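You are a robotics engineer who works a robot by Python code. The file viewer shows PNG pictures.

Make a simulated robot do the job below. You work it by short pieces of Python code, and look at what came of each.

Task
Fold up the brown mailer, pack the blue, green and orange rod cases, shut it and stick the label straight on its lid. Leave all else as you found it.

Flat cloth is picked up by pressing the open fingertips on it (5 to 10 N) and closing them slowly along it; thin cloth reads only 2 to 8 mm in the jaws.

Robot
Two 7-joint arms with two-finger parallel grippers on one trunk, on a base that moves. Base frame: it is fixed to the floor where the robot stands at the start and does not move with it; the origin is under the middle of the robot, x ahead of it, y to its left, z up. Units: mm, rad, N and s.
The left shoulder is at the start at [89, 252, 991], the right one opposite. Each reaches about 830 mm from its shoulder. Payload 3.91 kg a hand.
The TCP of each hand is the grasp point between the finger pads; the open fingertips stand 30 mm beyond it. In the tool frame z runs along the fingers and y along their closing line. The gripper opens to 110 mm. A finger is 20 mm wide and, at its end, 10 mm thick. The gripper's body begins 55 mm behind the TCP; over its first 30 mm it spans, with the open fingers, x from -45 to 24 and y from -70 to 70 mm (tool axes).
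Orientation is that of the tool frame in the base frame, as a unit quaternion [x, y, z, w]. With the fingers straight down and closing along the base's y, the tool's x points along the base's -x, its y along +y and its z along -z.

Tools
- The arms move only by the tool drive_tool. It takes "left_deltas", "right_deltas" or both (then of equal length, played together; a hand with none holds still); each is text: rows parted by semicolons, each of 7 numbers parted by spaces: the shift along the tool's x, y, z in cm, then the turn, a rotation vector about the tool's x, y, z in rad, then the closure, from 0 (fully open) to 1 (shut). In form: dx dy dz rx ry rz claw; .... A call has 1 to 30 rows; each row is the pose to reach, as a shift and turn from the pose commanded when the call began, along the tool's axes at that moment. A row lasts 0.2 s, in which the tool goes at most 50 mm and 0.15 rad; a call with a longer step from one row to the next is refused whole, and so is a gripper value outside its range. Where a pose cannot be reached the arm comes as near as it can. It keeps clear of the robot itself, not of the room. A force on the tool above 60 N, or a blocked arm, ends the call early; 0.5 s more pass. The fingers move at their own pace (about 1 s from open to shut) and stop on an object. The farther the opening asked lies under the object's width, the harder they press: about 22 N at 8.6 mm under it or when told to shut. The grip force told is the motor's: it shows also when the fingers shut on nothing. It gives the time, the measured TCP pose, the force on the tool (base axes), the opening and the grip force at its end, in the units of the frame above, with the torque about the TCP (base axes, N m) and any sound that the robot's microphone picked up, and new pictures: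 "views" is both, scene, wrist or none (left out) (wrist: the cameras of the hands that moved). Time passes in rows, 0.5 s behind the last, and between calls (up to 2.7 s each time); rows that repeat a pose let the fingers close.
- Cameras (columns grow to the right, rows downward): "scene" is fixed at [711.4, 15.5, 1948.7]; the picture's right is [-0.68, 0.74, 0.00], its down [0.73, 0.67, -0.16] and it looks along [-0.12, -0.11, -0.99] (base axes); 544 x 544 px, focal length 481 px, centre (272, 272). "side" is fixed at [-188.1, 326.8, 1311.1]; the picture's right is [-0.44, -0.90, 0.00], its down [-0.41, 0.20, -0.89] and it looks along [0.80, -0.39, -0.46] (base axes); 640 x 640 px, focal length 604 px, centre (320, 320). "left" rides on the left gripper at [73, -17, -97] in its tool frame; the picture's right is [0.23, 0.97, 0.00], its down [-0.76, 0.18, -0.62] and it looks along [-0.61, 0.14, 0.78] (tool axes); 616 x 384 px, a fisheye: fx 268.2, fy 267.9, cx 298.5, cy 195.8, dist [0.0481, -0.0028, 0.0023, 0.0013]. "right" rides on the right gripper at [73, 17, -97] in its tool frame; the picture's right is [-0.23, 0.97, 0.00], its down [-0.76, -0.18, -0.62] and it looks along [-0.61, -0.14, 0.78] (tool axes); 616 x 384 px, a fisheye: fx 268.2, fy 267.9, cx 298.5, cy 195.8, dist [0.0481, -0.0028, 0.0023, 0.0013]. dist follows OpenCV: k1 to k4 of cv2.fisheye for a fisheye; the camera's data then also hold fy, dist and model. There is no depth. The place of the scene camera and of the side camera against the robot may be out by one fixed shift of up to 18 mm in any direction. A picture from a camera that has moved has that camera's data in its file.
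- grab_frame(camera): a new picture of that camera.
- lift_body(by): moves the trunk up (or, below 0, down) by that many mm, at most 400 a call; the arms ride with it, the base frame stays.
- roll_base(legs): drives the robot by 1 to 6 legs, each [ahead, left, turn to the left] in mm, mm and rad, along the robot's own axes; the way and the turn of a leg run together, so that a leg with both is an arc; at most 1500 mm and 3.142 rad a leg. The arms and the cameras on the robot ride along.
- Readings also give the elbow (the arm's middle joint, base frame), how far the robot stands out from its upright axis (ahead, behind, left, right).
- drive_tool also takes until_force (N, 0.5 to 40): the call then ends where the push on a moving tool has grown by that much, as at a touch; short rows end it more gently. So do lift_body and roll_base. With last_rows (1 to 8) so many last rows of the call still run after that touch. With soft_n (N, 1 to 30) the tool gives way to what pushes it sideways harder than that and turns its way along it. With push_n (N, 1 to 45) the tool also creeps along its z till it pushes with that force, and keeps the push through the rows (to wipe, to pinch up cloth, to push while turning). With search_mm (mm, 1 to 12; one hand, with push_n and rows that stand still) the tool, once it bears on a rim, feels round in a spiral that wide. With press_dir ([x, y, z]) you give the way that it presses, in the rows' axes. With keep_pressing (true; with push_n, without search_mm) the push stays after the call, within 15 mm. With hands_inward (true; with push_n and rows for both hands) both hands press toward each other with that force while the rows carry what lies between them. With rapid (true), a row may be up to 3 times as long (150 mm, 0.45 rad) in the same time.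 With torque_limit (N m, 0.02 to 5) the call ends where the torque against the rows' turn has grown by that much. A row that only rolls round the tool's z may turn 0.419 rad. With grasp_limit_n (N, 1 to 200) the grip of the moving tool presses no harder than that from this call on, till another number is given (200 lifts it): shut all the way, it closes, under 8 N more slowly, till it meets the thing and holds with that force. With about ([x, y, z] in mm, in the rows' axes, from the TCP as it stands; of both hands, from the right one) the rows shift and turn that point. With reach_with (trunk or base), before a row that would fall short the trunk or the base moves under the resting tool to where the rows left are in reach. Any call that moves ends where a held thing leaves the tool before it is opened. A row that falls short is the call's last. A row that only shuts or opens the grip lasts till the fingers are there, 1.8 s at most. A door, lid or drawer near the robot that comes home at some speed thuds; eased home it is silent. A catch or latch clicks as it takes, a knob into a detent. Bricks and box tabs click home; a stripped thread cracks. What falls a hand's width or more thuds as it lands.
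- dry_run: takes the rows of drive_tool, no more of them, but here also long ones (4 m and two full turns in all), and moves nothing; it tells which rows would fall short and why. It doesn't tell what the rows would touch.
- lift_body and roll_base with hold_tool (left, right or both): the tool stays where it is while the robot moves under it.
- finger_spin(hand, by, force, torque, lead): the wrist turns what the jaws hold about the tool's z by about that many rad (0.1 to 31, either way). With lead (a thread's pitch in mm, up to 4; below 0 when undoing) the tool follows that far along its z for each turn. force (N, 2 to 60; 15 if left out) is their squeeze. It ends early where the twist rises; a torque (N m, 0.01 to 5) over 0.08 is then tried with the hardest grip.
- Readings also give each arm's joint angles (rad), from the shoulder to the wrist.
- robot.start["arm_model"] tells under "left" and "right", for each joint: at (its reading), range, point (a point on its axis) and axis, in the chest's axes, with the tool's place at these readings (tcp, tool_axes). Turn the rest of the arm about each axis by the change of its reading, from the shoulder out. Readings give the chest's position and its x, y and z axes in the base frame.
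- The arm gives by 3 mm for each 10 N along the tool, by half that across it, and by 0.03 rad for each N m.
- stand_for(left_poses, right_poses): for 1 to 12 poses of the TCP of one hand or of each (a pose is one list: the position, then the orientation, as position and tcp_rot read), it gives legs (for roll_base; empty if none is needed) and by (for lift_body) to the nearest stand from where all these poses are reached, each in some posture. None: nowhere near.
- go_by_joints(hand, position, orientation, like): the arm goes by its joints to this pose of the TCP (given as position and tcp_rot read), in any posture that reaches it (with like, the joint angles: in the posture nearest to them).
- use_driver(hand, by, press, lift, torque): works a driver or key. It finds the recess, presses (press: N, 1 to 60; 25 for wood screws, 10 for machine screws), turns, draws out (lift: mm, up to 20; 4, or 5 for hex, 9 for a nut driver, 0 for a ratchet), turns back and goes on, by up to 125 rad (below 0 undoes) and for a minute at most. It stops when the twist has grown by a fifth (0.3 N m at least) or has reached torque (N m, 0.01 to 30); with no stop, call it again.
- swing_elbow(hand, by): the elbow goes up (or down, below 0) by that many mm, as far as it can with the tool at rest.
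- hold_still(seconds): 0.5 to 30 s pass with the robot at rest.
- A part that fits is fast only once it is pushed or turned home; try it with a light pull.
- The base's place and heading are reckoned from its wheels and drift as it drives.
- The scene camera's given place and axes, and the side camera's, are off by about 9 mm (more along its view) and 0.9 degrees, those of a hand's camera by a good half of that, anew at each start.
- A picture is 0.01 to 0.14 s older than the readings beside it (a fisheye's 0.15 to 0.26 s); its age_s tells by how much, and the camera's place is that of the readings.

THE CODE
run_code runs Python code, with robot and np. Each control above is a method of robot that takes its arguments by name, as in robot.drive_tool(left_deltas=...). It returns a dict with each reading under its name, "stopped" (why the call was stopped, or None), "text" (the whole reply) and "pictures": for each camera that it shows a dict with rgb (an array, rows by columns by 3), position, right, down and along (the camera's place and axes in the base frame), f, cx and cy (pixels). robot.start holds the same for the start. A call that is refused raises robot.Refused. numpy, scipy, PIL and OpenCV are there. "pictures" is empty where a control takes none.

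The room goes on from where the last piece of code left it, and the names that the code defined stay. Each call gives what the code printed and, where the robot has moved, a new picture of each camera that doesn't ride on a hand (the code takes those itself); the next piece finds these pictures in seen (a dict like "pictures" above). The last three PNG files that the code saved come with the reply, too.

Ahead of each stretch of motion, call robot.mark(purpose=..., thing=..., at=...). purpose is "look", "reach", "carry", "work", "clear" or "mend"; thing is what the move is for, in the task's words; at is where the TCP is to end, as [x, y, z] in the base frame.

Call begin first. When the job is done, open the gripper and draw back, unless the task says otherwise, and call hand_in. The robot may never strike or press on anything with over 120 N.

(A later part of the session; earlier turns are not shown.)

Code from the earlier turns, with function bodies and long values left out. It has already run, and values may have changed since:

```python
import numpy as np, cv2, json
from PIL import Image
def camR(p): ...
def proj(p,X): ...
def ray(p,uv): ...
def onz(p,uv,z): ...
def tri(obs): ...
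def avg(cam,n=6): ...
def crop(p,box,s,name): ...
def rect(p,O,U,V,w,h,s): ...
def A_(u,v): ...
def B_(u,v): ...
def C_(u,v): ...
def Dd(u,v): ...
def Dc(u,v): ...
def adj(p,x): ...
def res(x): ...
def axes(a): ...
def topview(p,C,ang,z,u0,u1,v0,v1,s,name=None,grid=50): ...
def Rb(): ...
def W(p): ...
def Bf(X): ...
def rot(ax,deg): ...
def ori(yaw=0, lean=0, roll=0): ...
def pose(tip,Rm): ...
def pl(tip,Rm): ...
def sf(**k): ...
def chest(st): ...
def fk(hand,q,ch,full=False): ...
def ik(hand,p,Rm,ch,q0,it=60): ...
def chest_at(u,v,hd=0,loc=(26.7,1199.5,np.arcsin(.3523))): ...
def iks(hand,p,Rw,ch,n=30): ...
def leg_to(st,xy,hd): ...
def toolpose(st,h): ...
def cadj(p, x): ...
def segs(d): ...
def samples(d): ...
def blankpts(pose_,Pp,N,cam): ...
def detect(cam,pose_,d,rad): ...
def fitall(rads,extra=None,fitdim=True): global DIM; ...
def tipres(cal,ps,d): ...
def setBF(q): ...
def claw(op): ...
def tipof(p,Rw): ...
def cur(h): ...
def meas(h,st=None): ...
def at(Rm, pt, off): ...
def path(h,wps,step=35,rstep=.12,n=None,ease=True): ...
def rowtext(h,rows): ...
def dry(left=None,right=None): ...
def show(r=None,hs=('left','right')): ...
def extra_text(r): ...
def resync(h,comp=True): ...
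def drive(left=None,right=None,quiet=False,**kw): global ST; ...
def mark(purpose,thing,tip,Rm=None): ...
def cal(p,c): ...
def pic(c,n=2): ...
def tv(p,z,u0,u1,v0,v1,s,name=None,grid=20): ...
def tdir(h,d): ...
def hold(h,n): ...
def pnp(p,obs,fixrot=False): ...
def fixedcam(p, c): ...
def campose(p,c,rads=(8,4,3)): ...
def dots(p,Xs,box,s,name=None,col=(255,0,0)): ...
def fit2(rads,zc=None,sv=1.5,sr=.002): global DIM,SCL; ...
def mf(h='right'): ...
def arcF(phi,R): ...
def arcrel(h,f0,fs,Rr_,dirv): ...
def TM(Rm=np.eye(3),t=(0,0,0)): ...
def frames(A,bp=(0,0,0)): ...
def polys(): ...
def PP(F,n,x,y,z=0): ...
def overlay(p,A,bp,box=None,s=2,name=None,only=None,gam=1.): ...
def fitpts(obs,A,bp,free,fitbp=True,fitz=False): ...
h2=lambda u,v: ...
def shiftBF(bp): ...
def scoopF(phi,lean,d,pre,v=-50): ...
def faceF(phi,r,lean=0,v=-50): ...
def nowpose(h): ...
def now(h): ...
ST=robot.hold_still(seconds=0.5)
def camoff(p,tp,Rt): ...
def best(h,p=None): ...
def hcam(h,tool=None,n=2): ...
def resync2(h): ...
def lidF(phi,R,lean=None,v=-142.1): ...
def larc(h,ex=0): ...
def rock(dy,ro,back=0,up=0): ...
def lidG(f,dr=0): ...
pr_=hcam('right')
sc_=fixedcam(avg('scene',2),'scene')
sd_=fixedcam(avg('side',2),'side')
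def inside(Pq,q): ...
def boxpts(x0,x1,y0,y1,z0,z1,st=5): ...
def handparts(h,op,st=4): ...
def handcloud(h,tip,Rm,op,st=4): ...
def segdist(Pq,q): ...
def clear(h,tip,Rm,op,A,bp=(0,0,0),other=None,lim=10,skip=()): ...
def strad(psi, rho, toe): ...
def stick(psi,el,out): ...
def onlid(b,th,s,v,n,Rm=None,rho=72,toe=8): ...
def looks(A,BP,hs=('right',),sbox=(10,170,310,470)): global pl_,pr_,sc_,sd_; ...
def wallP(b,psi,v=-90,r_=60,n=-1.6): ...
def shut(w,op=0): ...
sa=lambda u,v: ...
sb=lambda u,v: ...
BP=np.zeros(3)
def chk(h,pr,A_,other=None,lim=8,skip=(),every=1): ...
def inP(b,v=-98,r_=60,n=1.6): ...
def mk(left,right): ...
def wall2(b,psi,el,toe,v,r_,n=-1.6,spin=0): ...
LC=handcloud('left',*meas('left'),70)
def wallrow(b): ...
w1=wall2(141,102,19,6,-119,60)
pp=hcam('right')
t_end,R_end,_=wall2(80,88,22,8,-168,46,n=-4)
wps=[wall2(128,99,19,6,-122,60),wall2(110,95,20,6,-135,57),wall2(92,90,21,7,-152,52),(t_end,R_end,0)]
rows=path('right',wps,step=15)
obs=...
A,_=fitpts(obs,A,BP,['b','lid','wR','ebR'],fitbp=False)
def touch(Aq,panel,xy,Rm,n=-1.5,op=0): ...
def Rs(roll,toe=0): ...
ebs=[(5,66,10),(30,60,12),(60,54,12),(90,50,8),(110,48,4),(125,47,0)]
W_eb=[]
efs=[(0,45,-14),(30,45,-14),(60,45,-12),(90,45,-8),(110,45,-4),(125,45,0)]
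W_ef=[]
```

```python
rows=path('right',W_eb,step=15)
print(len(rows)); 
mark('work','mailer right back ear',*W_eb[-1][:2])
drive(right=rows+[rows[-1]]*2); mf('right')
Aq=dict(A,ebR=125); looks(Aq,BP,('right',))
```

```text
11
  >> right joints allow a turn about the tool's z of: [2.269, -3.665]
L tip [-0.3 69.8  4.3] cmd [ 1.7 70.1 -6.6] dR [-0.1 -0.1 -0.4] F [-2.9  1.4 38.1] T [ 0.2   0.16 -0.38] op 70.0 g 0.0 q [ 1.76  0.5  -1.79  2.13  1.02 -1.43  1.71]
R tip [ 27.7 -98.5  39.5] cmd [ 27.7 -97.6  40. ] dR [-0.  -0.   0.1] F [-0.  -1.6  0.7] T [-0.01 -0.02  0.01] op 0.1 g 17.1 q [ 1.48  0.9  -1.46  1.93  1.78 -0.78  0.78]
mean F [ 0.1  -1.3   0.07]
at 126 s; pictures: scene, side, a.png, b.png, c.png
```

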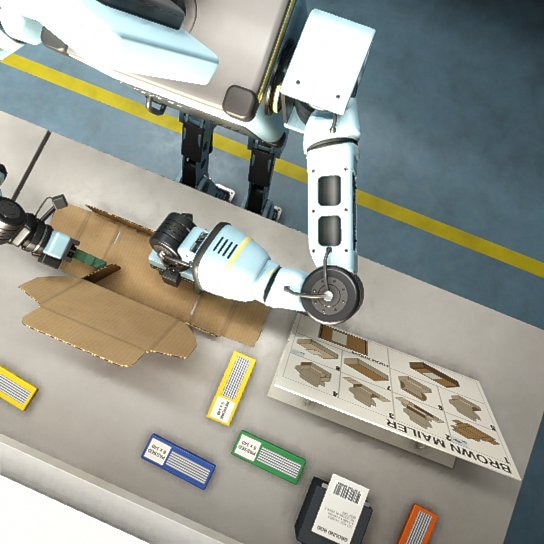

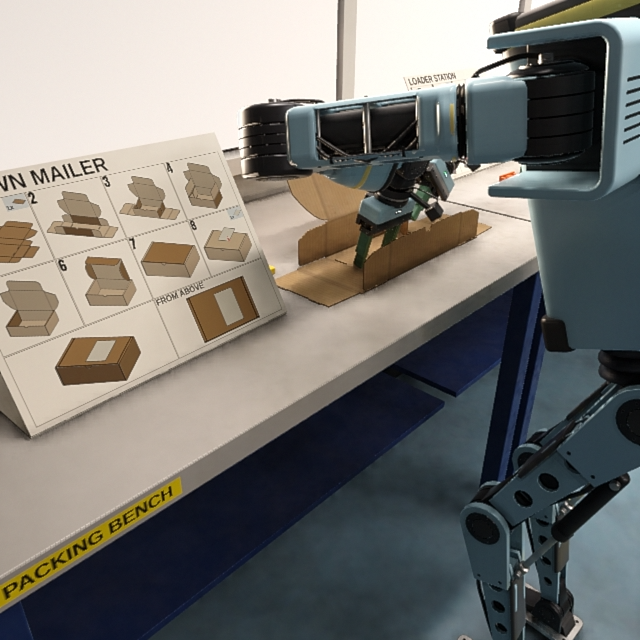

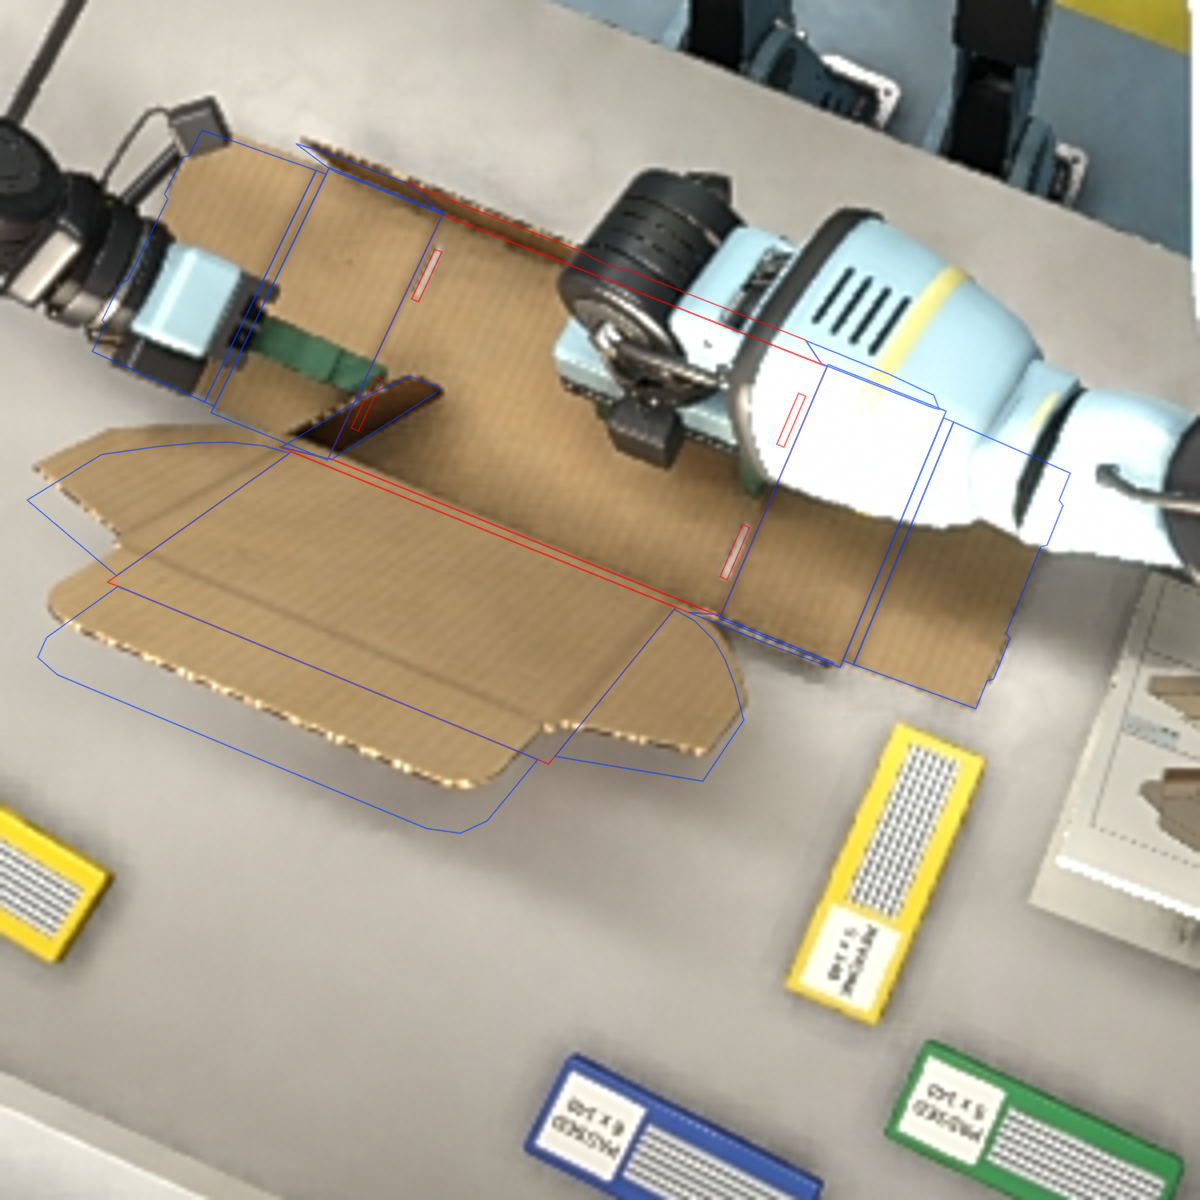

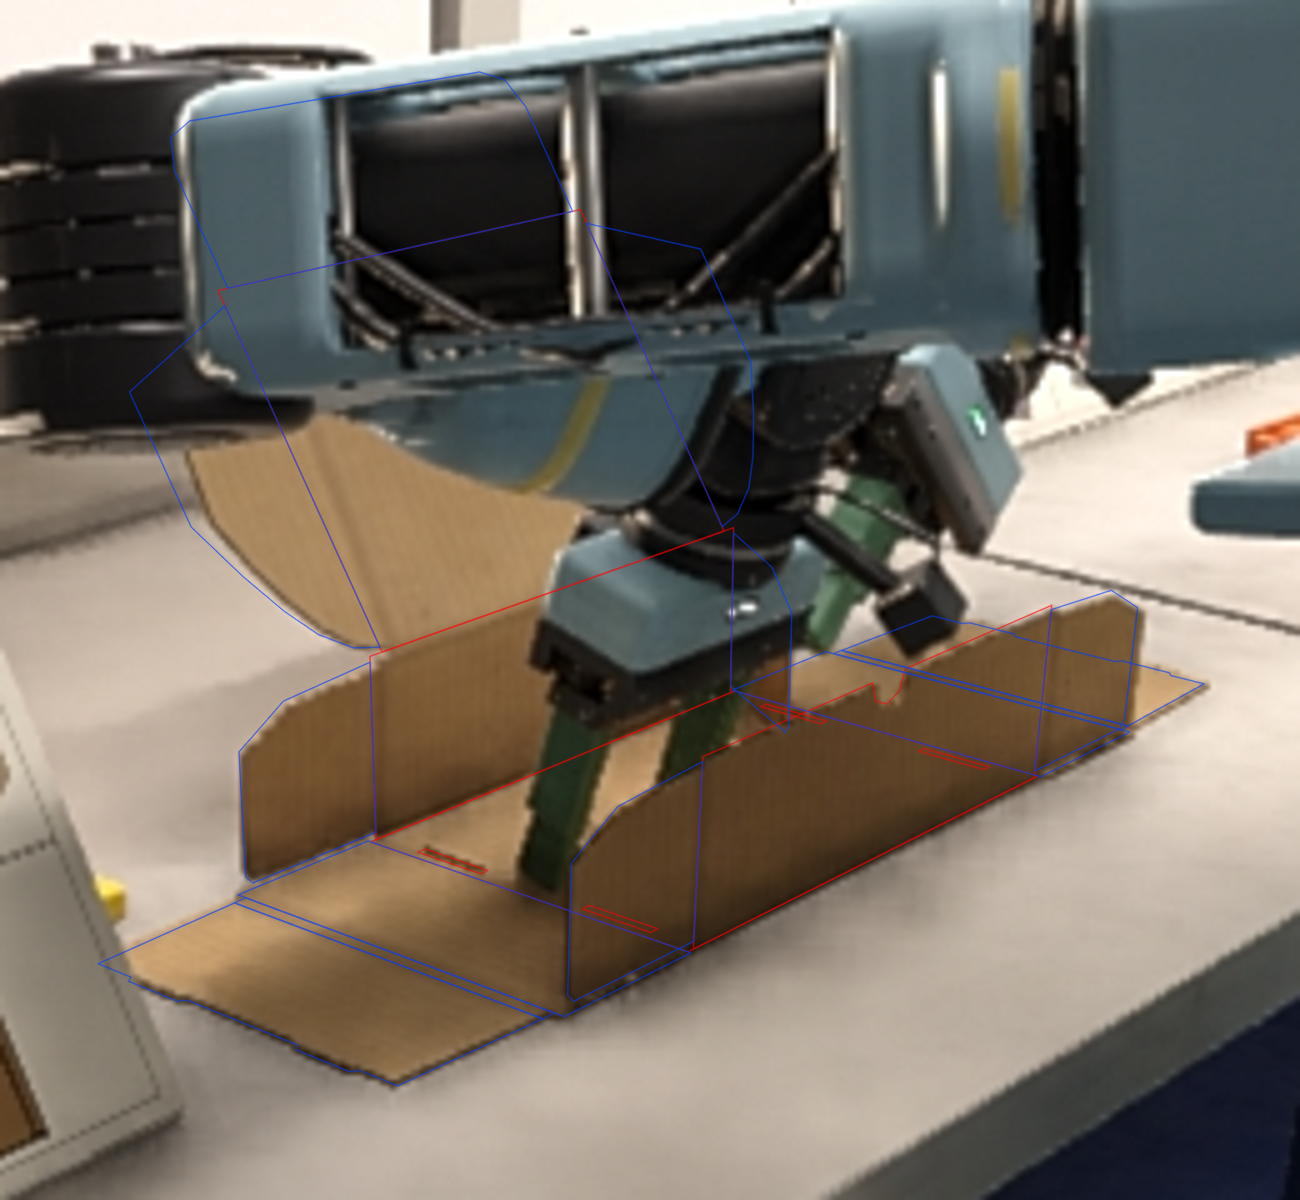

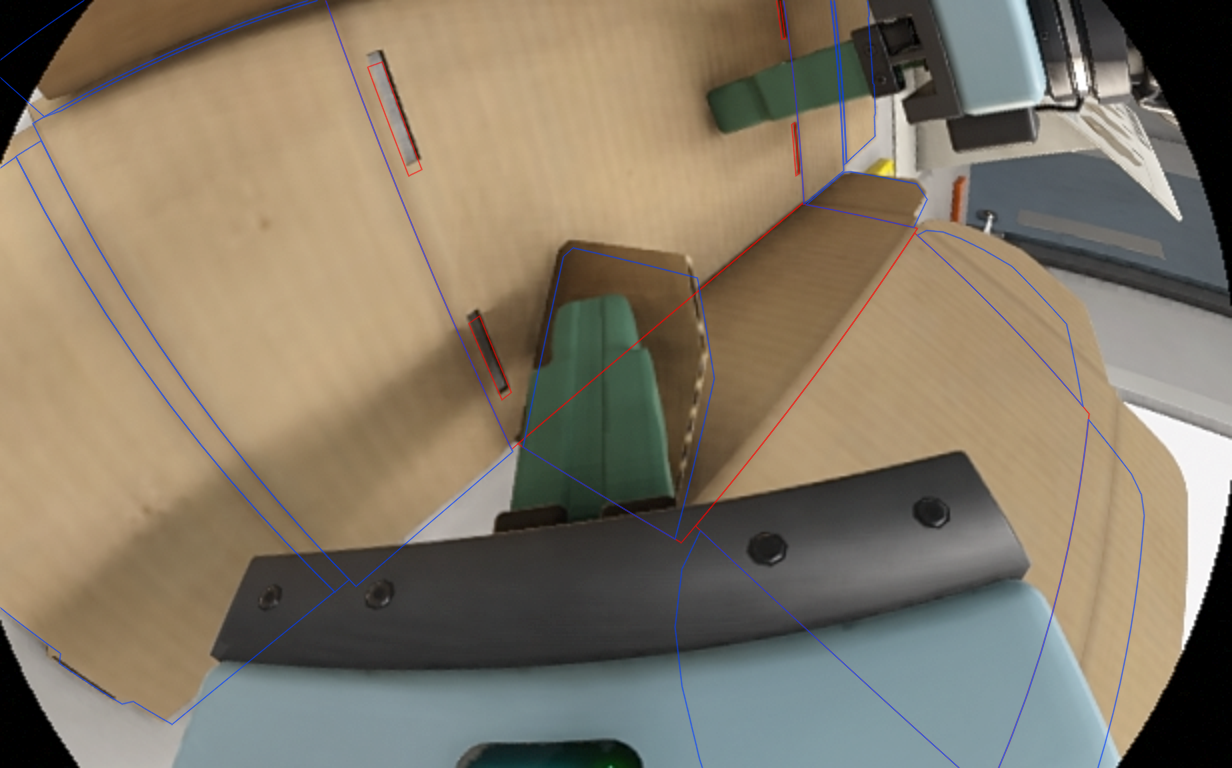

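```python
Rf0=Rs(42,-10)
t0_=touch(dict(A,efR=0),'efR',(54,-35),Rf0,n=-5)
wps=[((18,-135,39),Rs(46,0),0),((-20,-180,38),Rs(45,-4),0),((-62,-207,37),Rs(43,-8),0),((-92,-200,36),Rf0,0),(t0_,Rf0,0)]
rows=path('right',wps,step=26)
Aq=dict(A,ebR=85)
chk('right',rows[2:],Aq,LC,8)
r=dry(right=rows)
mark('reach','mailer right front ear',t0_,Rf0)
if 'short' not in r['text'].lower() or 'no row' in r['text'].lower() or 'all' in r['text'].lower(): drive(right=rows)
```

```text
6 [ -92. -201.   36.] {'fin+/efR': 6.9}
7 [ -92. -190.   36.] {'fin+/efR': 4.0, 'fin-/efR': 5.6}
8 [ -92. -171.   36.] {'fin+/efR': 3.6, 'fin-/efR': 4.8}
every row is in reach
  >> right joints allow a turn about the tool's z of: [1.745, -4.189]
L tip [-0.3 69.8  4.3] cmd [ 1.7 70.1 -6.6] dR [-0.1 -0.1 -0.4] F [-3.6  1.7 36.8] T [ 0.15  0.16 -0.37] op 70.0 g 0.0 q [ 1.76  0.5  -1.79  2.13  1.02 -1.44  1.71]
R tip [ -90.6 -171.    35.1] cmd [ -91.6 -171.    35.6] dR [0.1 0.1 0.2] F [0.  0.1 0.7] T [ 0.01  0.03 -0.02] op 0.1 g 17.0 q [ 1.36  1.31 -1.5   2.42  1.37 -0.67  1.18]
at 129 s; pictures: scene, side
```

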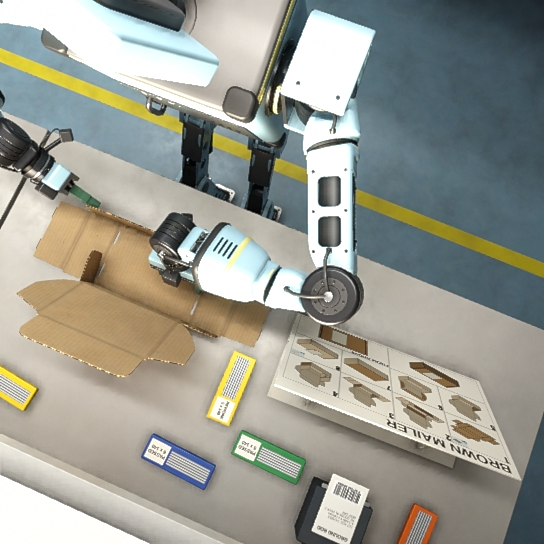

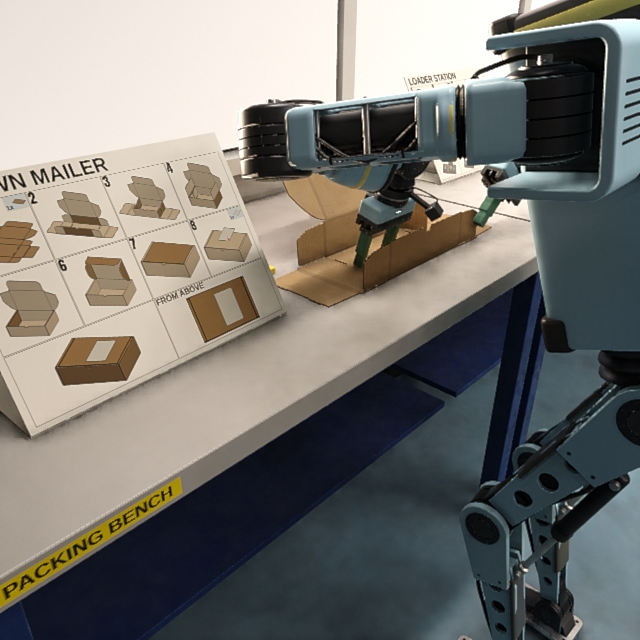

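```python
A.update(ebR=83,b=86); looks(A,BP,('right','left'))
```

```text
at 129 s; pictures: a.png, b.png, c.png
```

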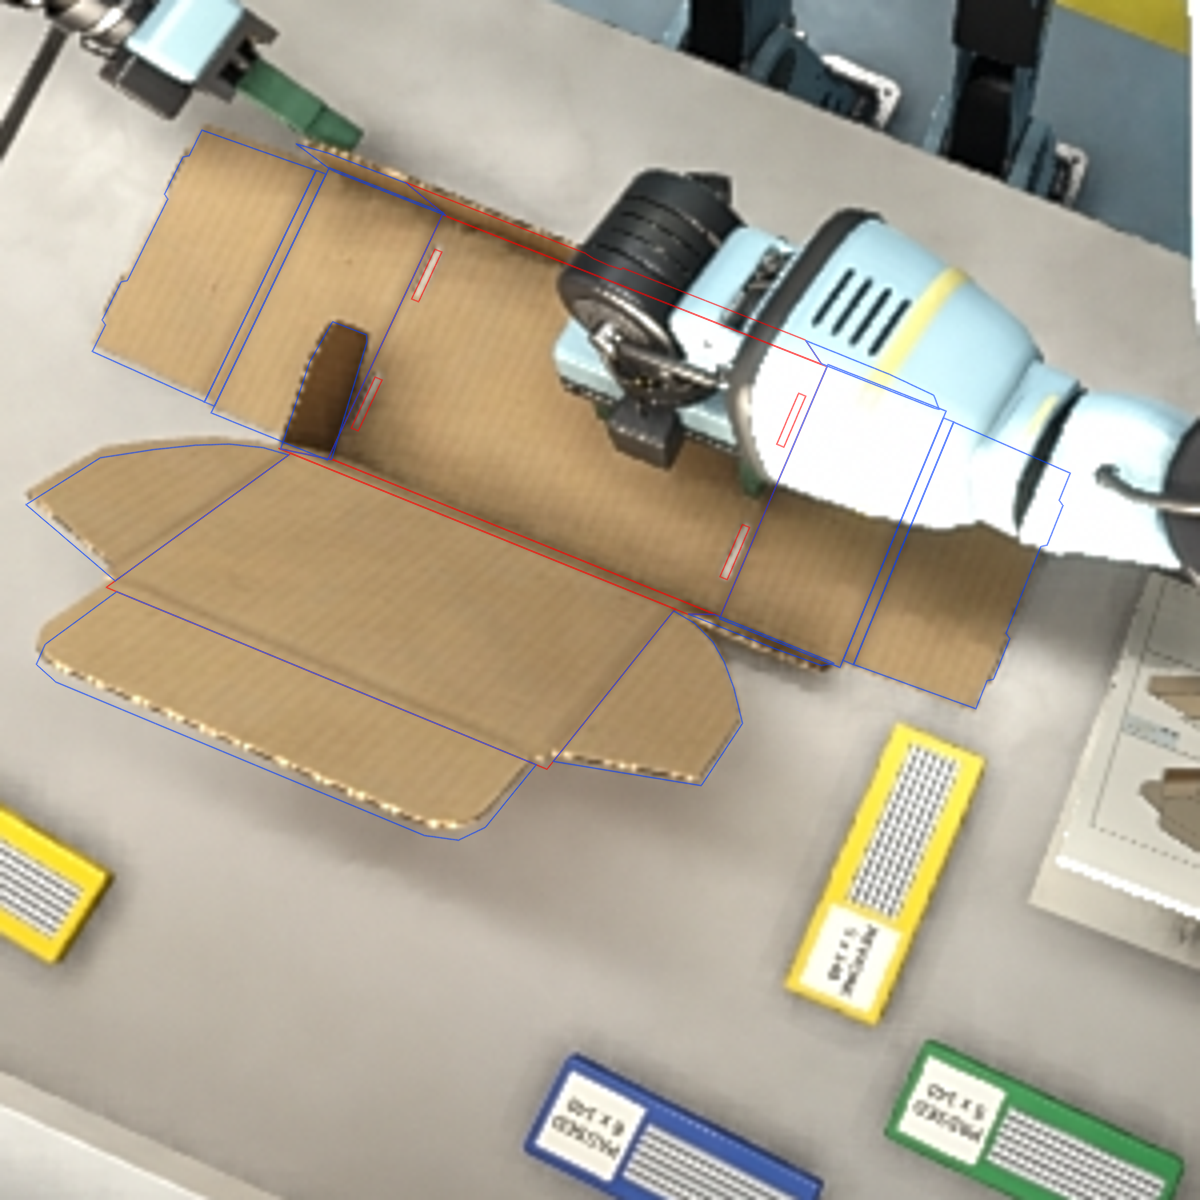

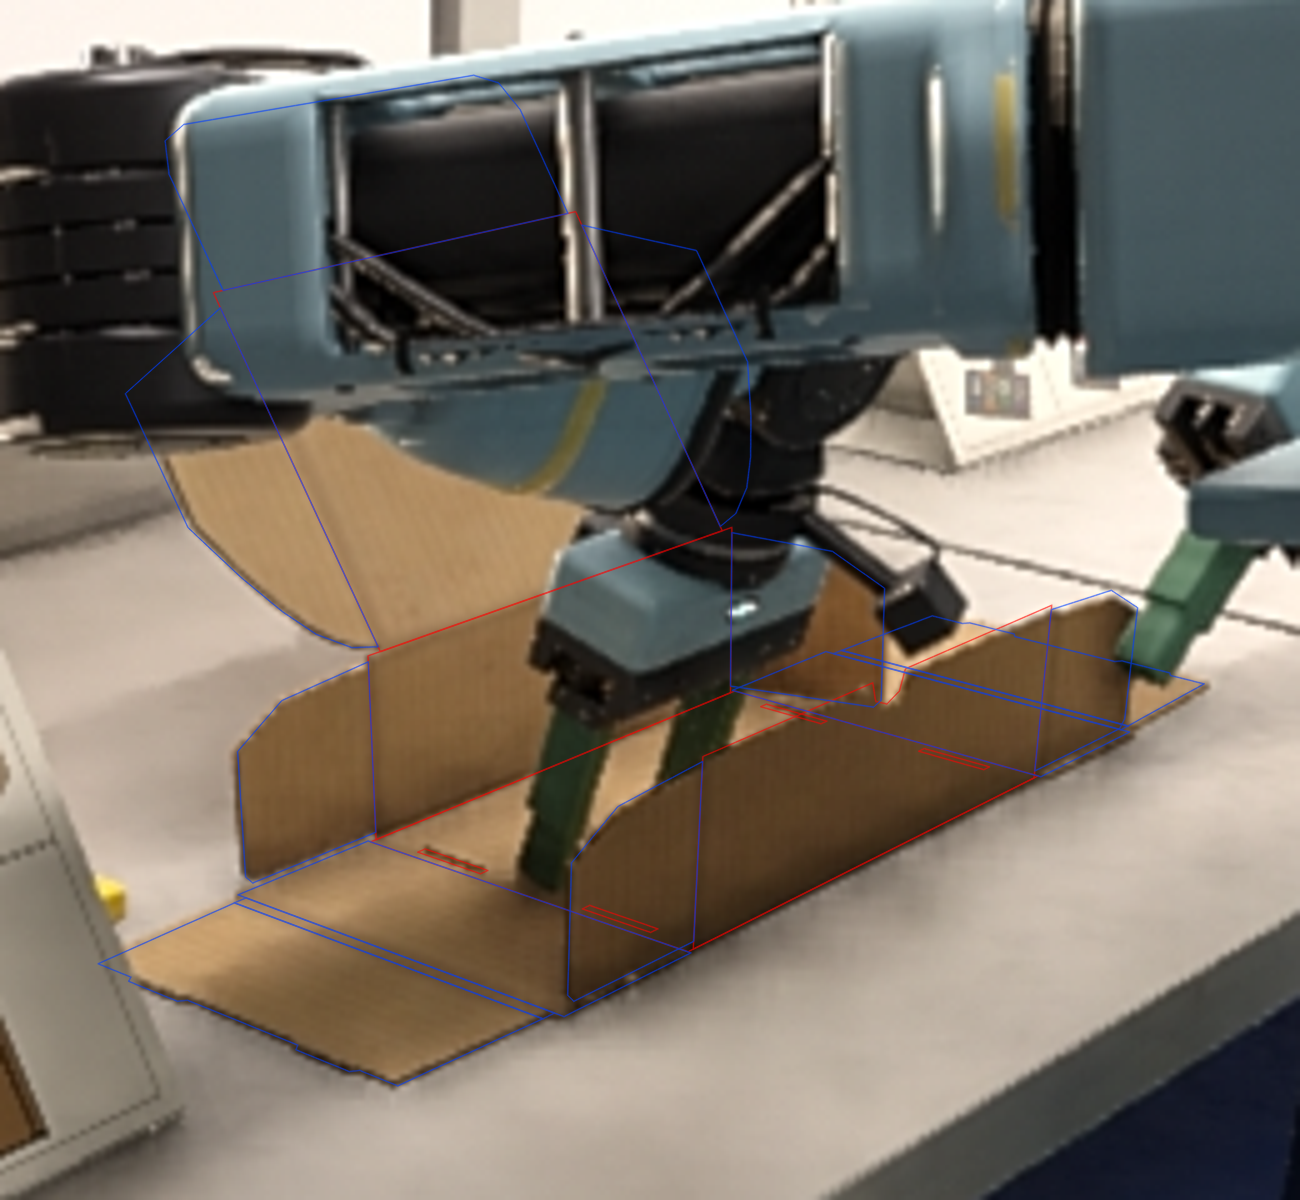

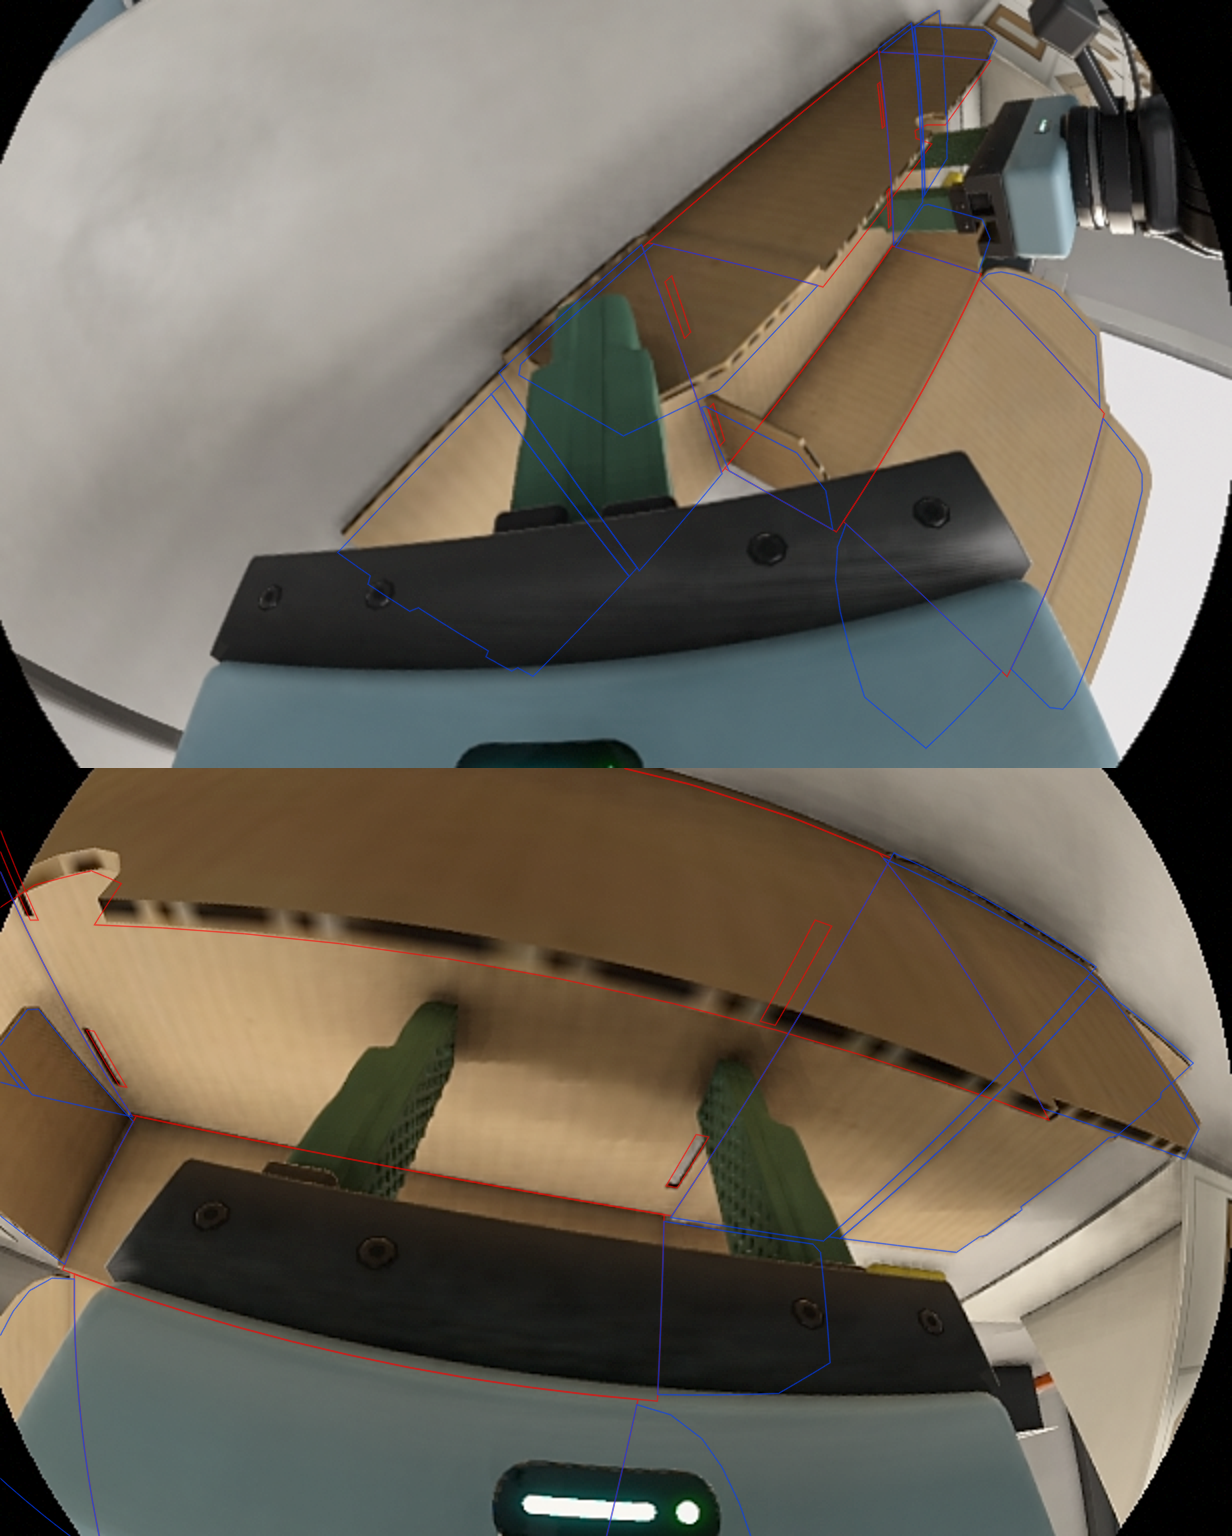

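```python
efs=[(10,42,-10),(35,43,-10),(60,44,-10),(90,45,-8),(110,44,-4),(128,42,0)]
W_ef=[(touch(dict(A,efR=e),'efR',(53,-35),Rs(ro,toe)),Rs(ro,toe),0) for e,ro,toe in efs]
rows=path('right',W_ef,step=15)
mark('work','mailer right front ear',*W_ef[-1][:2])
drive(right=rows+[rows[-1]]); 
A.update(efR=86)
def fo(P,ro,op,g=-1,yaw=0,lean=0):
    """outer finger's pad tip at P (g=-1: right side of the box, the finger toward -v)"""
    Rm=ori(yaw,lean,-g*ro); return (at(Rm,P,(0,g*op/2,0)),Rm,op)
wps=[((-18,-140,37),Rs(36,0),0),((-8,-185,40),Rs(22,0),40),fo((0,-272,26),8,100),fo((0,-277,5),2.5,110)]
rows=path('right',wps,step=26)
chk('right',rows[1:],A,LC,6); dry(right=rows)
mark('reach','mailer right side flap',*wps[-1][:2])
drive(right=rows)
```

```text
>> right joints allow a turn about the tool's z of: [1.92, -4.014]
L tip [ 2.1 74.2  4.4] cmd [ 1.7 70.1 -6.6] dR [-0.1 -0.9  1.8] F [ 2.6  5.4 32.5] T [ 0.12 -0.04  0.54] op 70.0 g 0.1 q [ 1.76  0.5  -1.78  2.13  1.01 -1.45  1.74]
R tip [-24.9 -96.6  33.4] cmd [-25.5 -95.1  34.4] dR [-0.1 -0.1  0. ] F [ 0.7 -1.6  1.5] T [-0.02  0.01  0.  ] op 0.1 g 17.0 q [ 1.5   0.94 -1.51  2.14  1.54 -0.79  1.05]
0 [ -21. -126.   36.] {'fin+/efR': 0.0, 'fin-/efR': 3.0}
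8 [   0. -222.    7.] {'fin-/bench': 5.6}
every row is in reach
  >> right joints allow a turn about the tool's z of: [1.745, -4.189]
L tip [ 2.1 74.1  4.4] cmd [ 1.7 70.1 -6.6] dR [-0.1 -0.9  1.8] F [ 2.2  6.2 38.3] T [ 0.2  -0.02  0.5 ] op 70.0 g 0.2 q [ 1.76  0.5  -1.79  2.12  1.   -1.44  1.74]
R tip [   1.3 -223.2    5.9] cmd [  -0.  -222.1    7.4] dR [-0.1 -0.1  0.1] F [0.4 0.3 0. ] T [0.03 0.03 0.01] op 109.8 g 0.1 q [ 1.69  0.89 -1.63  2.07  1.33 -1.39  1.21]
at 134 s; pictures: scene, side
```

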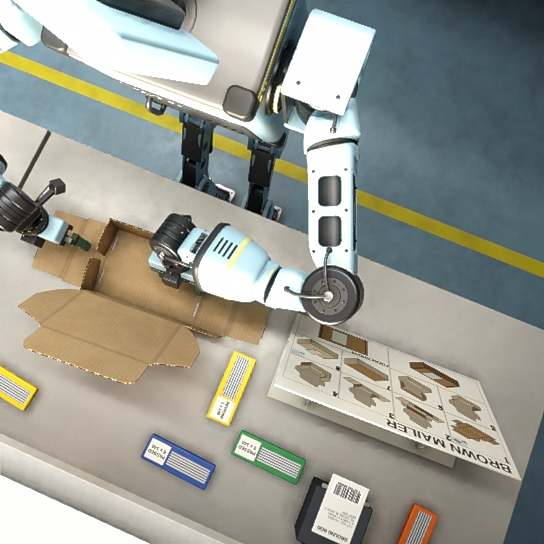

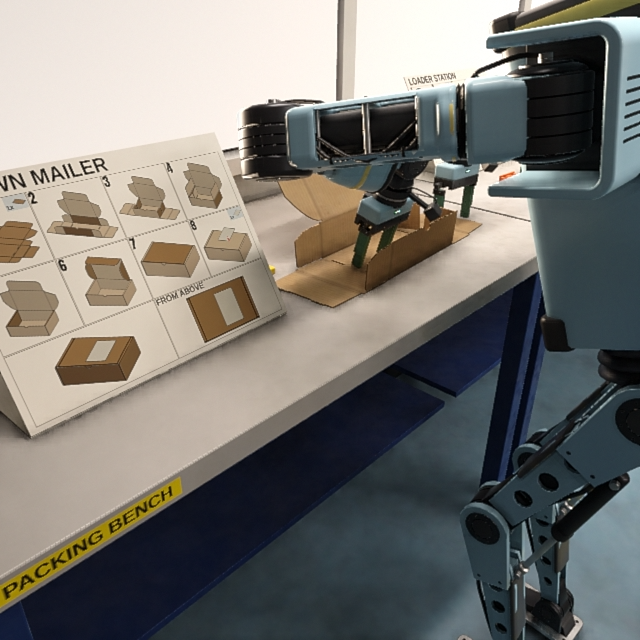

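```python
looks(A,BP,('right','left'))
```

```text
at 134 s; pictures: a.png, b.png, c.png
```

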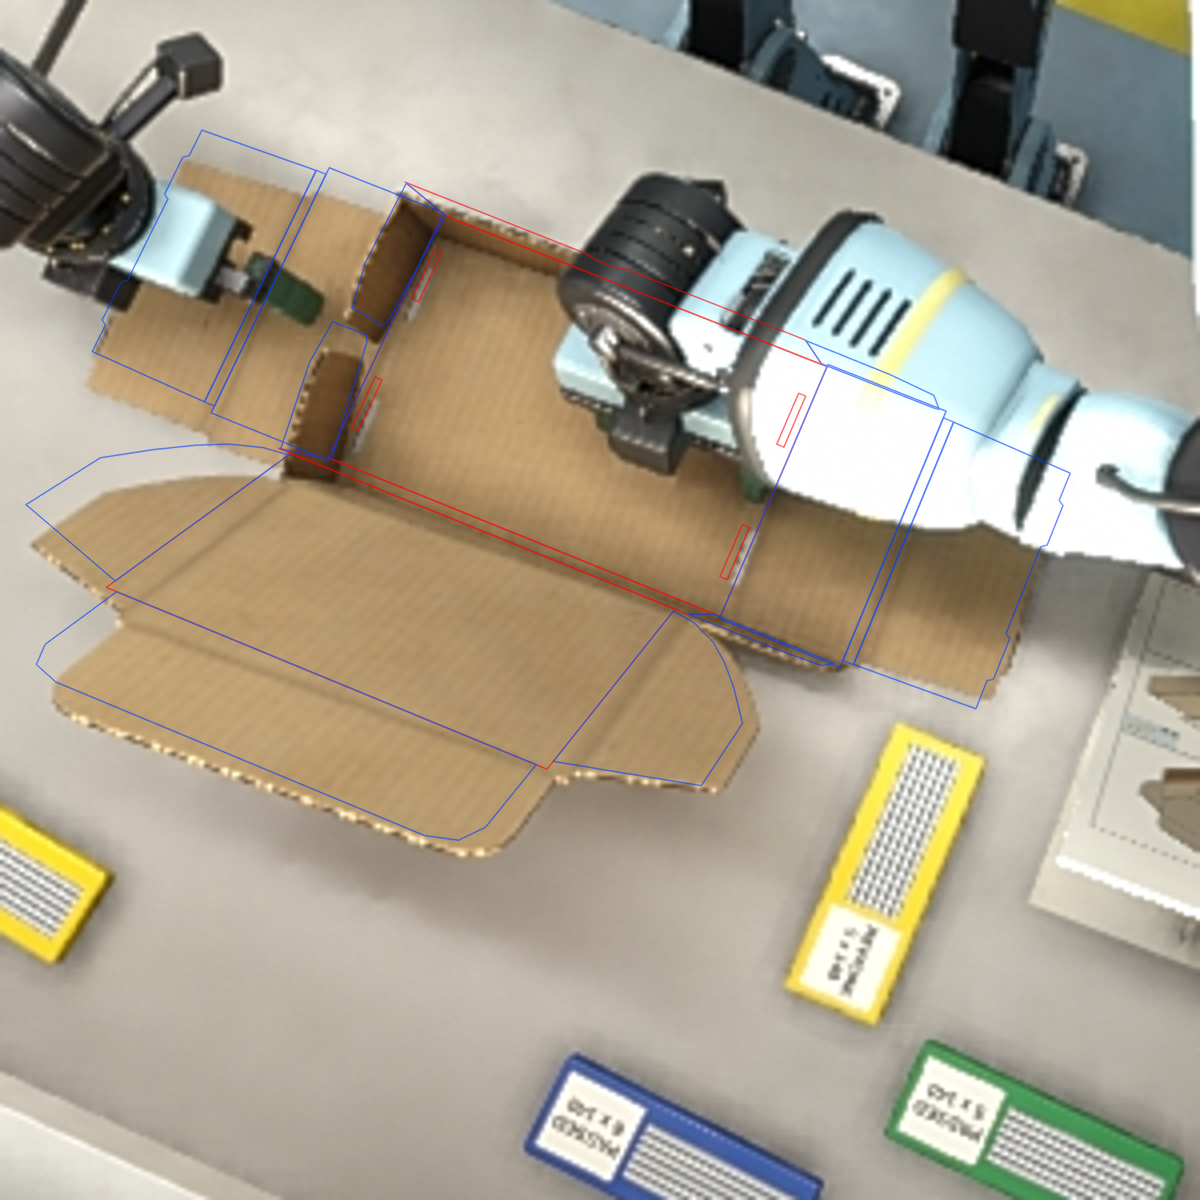

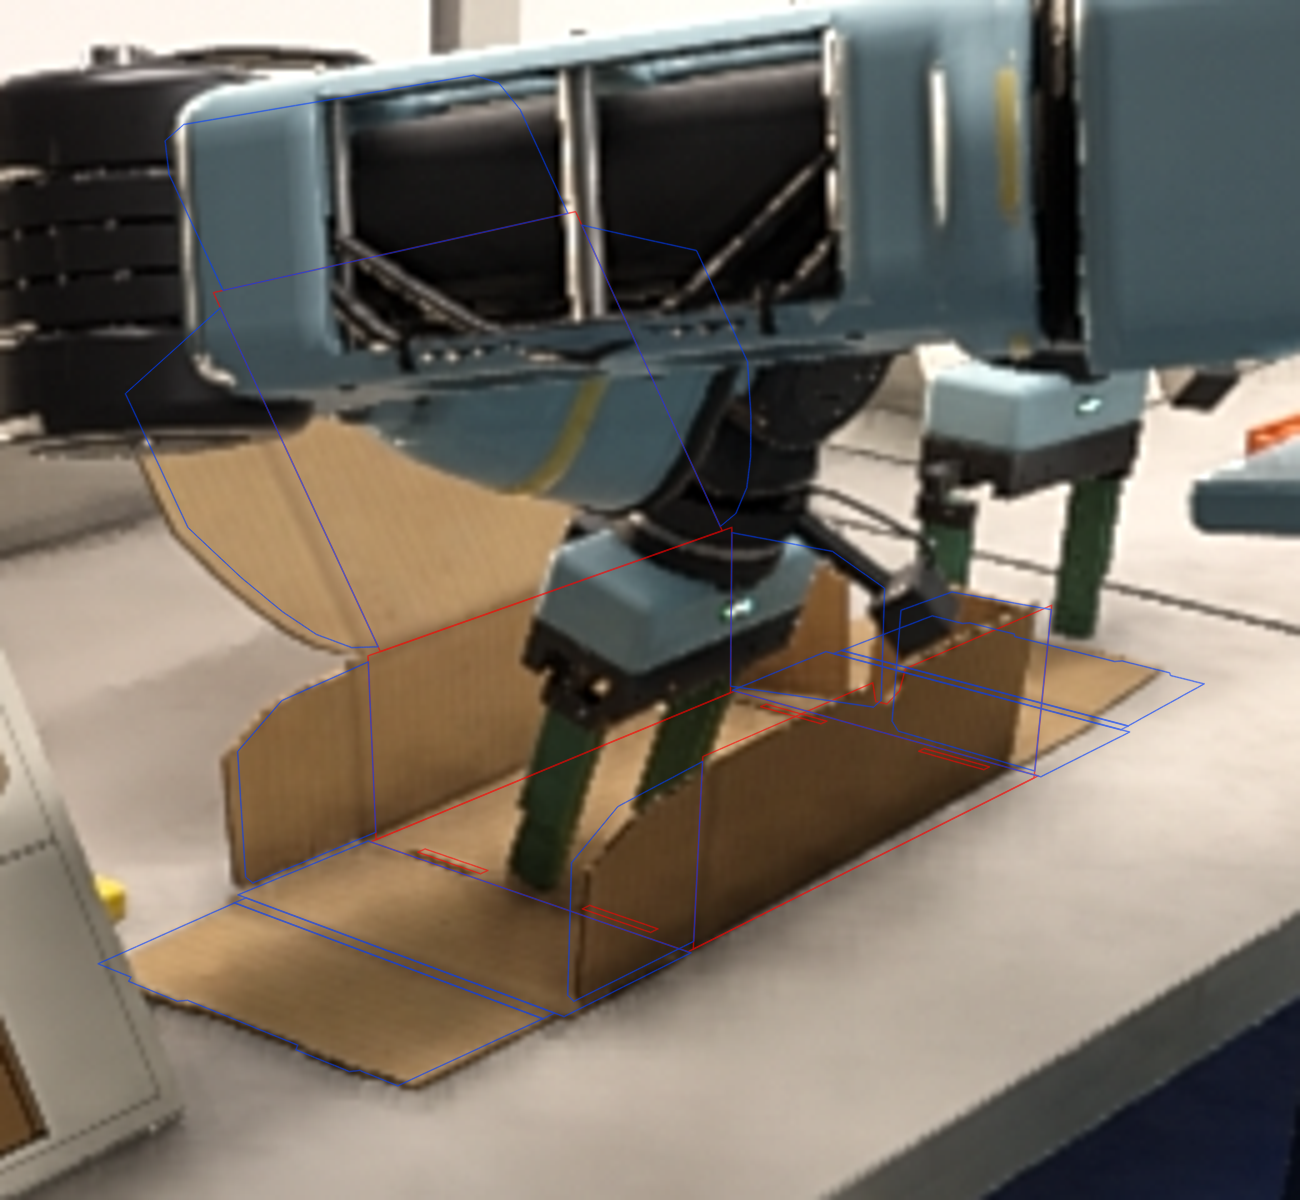

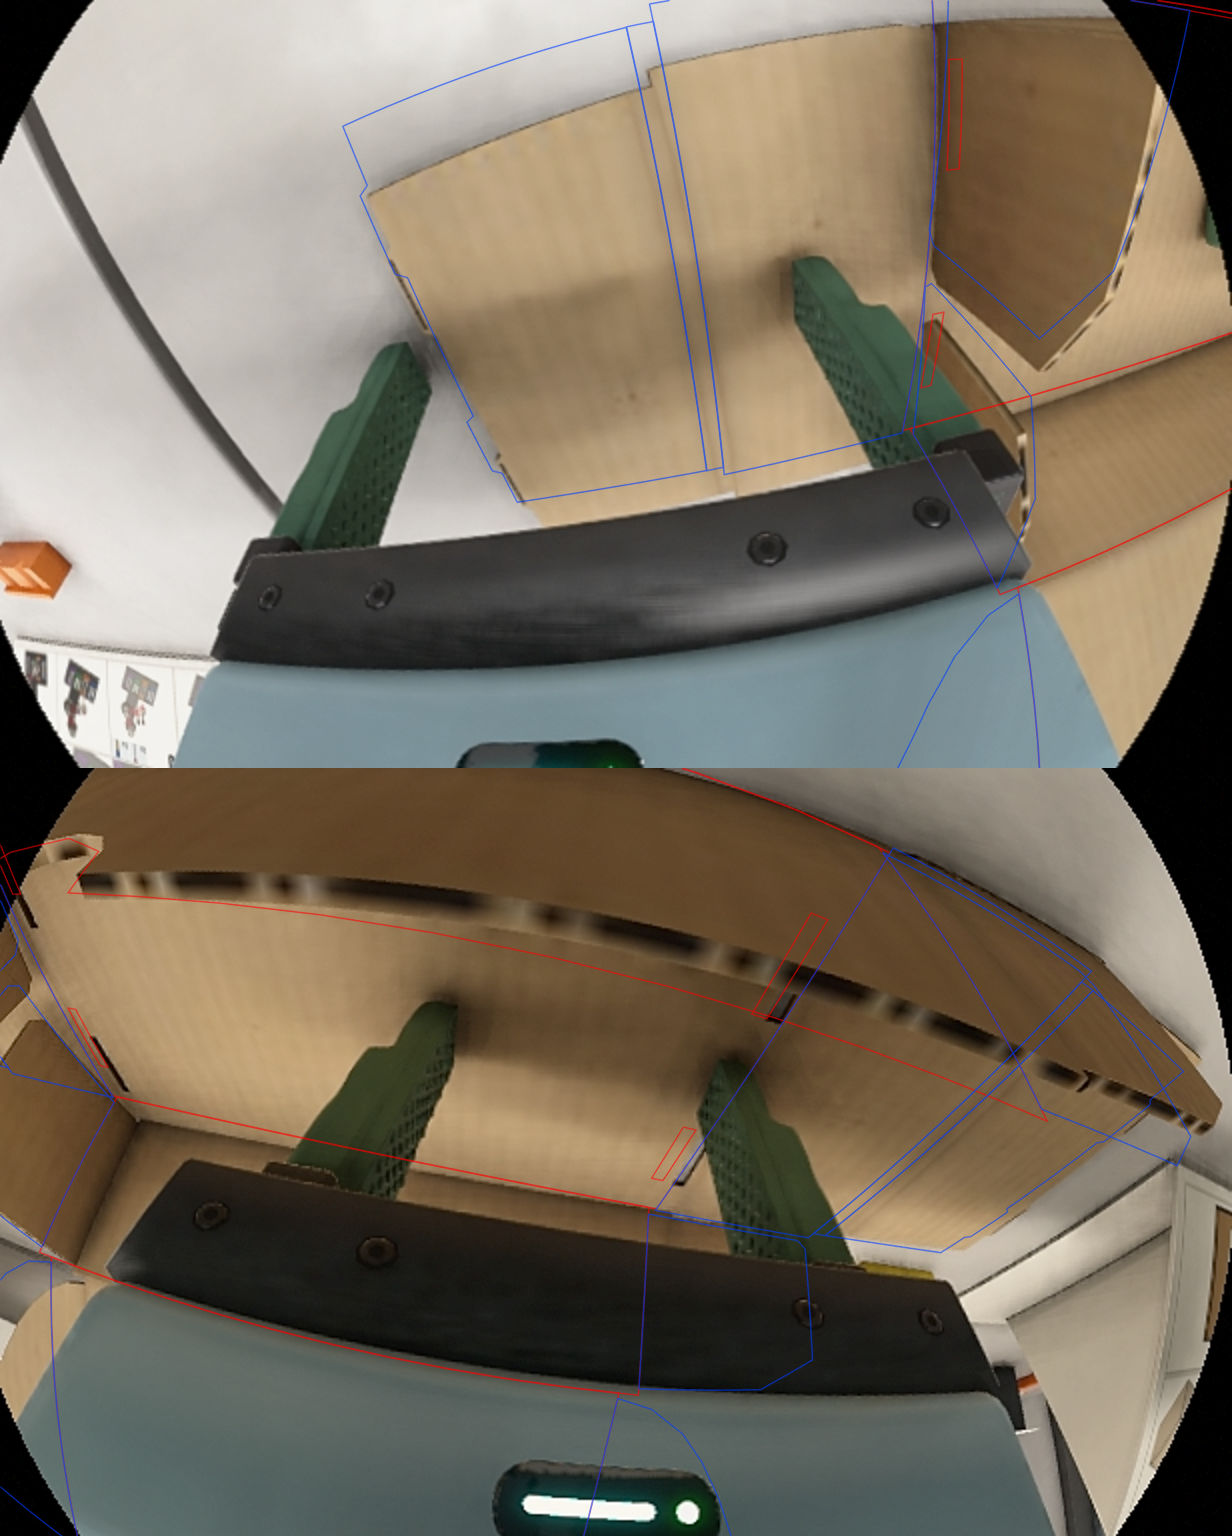

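```python
h2=lambda x,y:np.array([x,y])/2
obs=[(pr_,'rR',(72,-70.6),h2(367,197)),(pr_,'sR',(72.6,-77.5),h2(649,71)),(pr_,'sR',(72.6,77.5),h2(736,499)),(pr_,'efR',(72.5,-55),h2(1041,370)),
 (sc_,'rR',(72,70.6),sa(88,386)),(sc_,'rL',(72,-70.6),sa(993,698)),(sd_,'rL',(72,70.6),sb(417,1088)),(sd_,'rR',(72,-70.6),sb(1164,671)),(sc_,'wR',(63.5,119.5),sa(32,545)),(sc_,'wL',(63.5,-119.5),sa(716,792)),(sd_,'ebL',(72.5,-55),sb(222,760)),(sc_,'ebR',(72.5,55),sa(326,348))]
print(sa(0,0),sb(0,0))
A4,bp=fitpts(obs,A,BP,['efR','ebR','b','lid'],fitbp=True)
```

```text
(10.0, 170.0) (250.0, 90.0)
bp [5.6 1.  2.9] dz -0.0 {'efR': 89.2, 'ebR': 85.8, 'b': 82.2, 'lid': -26.6} res [-1.7  0.1  1.3 -0.6  1.6 -1.1  0.7  2.1 -0.9 -0.2 -1.2 -0.2  0.9  0.4
  0.6  0.3 -1.7  0.   0.5 -0.   1.3 -0.8 -0.1  0.4]
at 134 s; pictures: none, as the robot has not moved
```

```python
shiftBF(bp); A=A4; A['b']=85; A['lid']=-30
LC=handcloud('left',*meas('left'),70)
looks(A,BP,('right',)); show()
```

```text
L tip [ 0.2 73.1  4.4] cmd [-0.4 69.1 -6.6] dR [-0.1 -0.9  1.8] F [ 2.5  6.1 38.3] T [ 0.2  -0.03  0.5 ] op 70.0 g 0.2 q [ 1.76  0.5  -1.79  2.12  1.   -1.44  1.74]
R tip [ -15.6 -223.7    5.9] cmd [ -16.9 -222.5    7.4] dR [-0.1 -0.1  0.1] F [0.4 0.2 0. ] T [0.04 0.03 0.01] op 109.8 g 0.1 q [ 1.69  0.89 -1.63  2.07  1.33 -1.39  1.21]
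at 134 s; pictures: a.png, b.png, c.png
```

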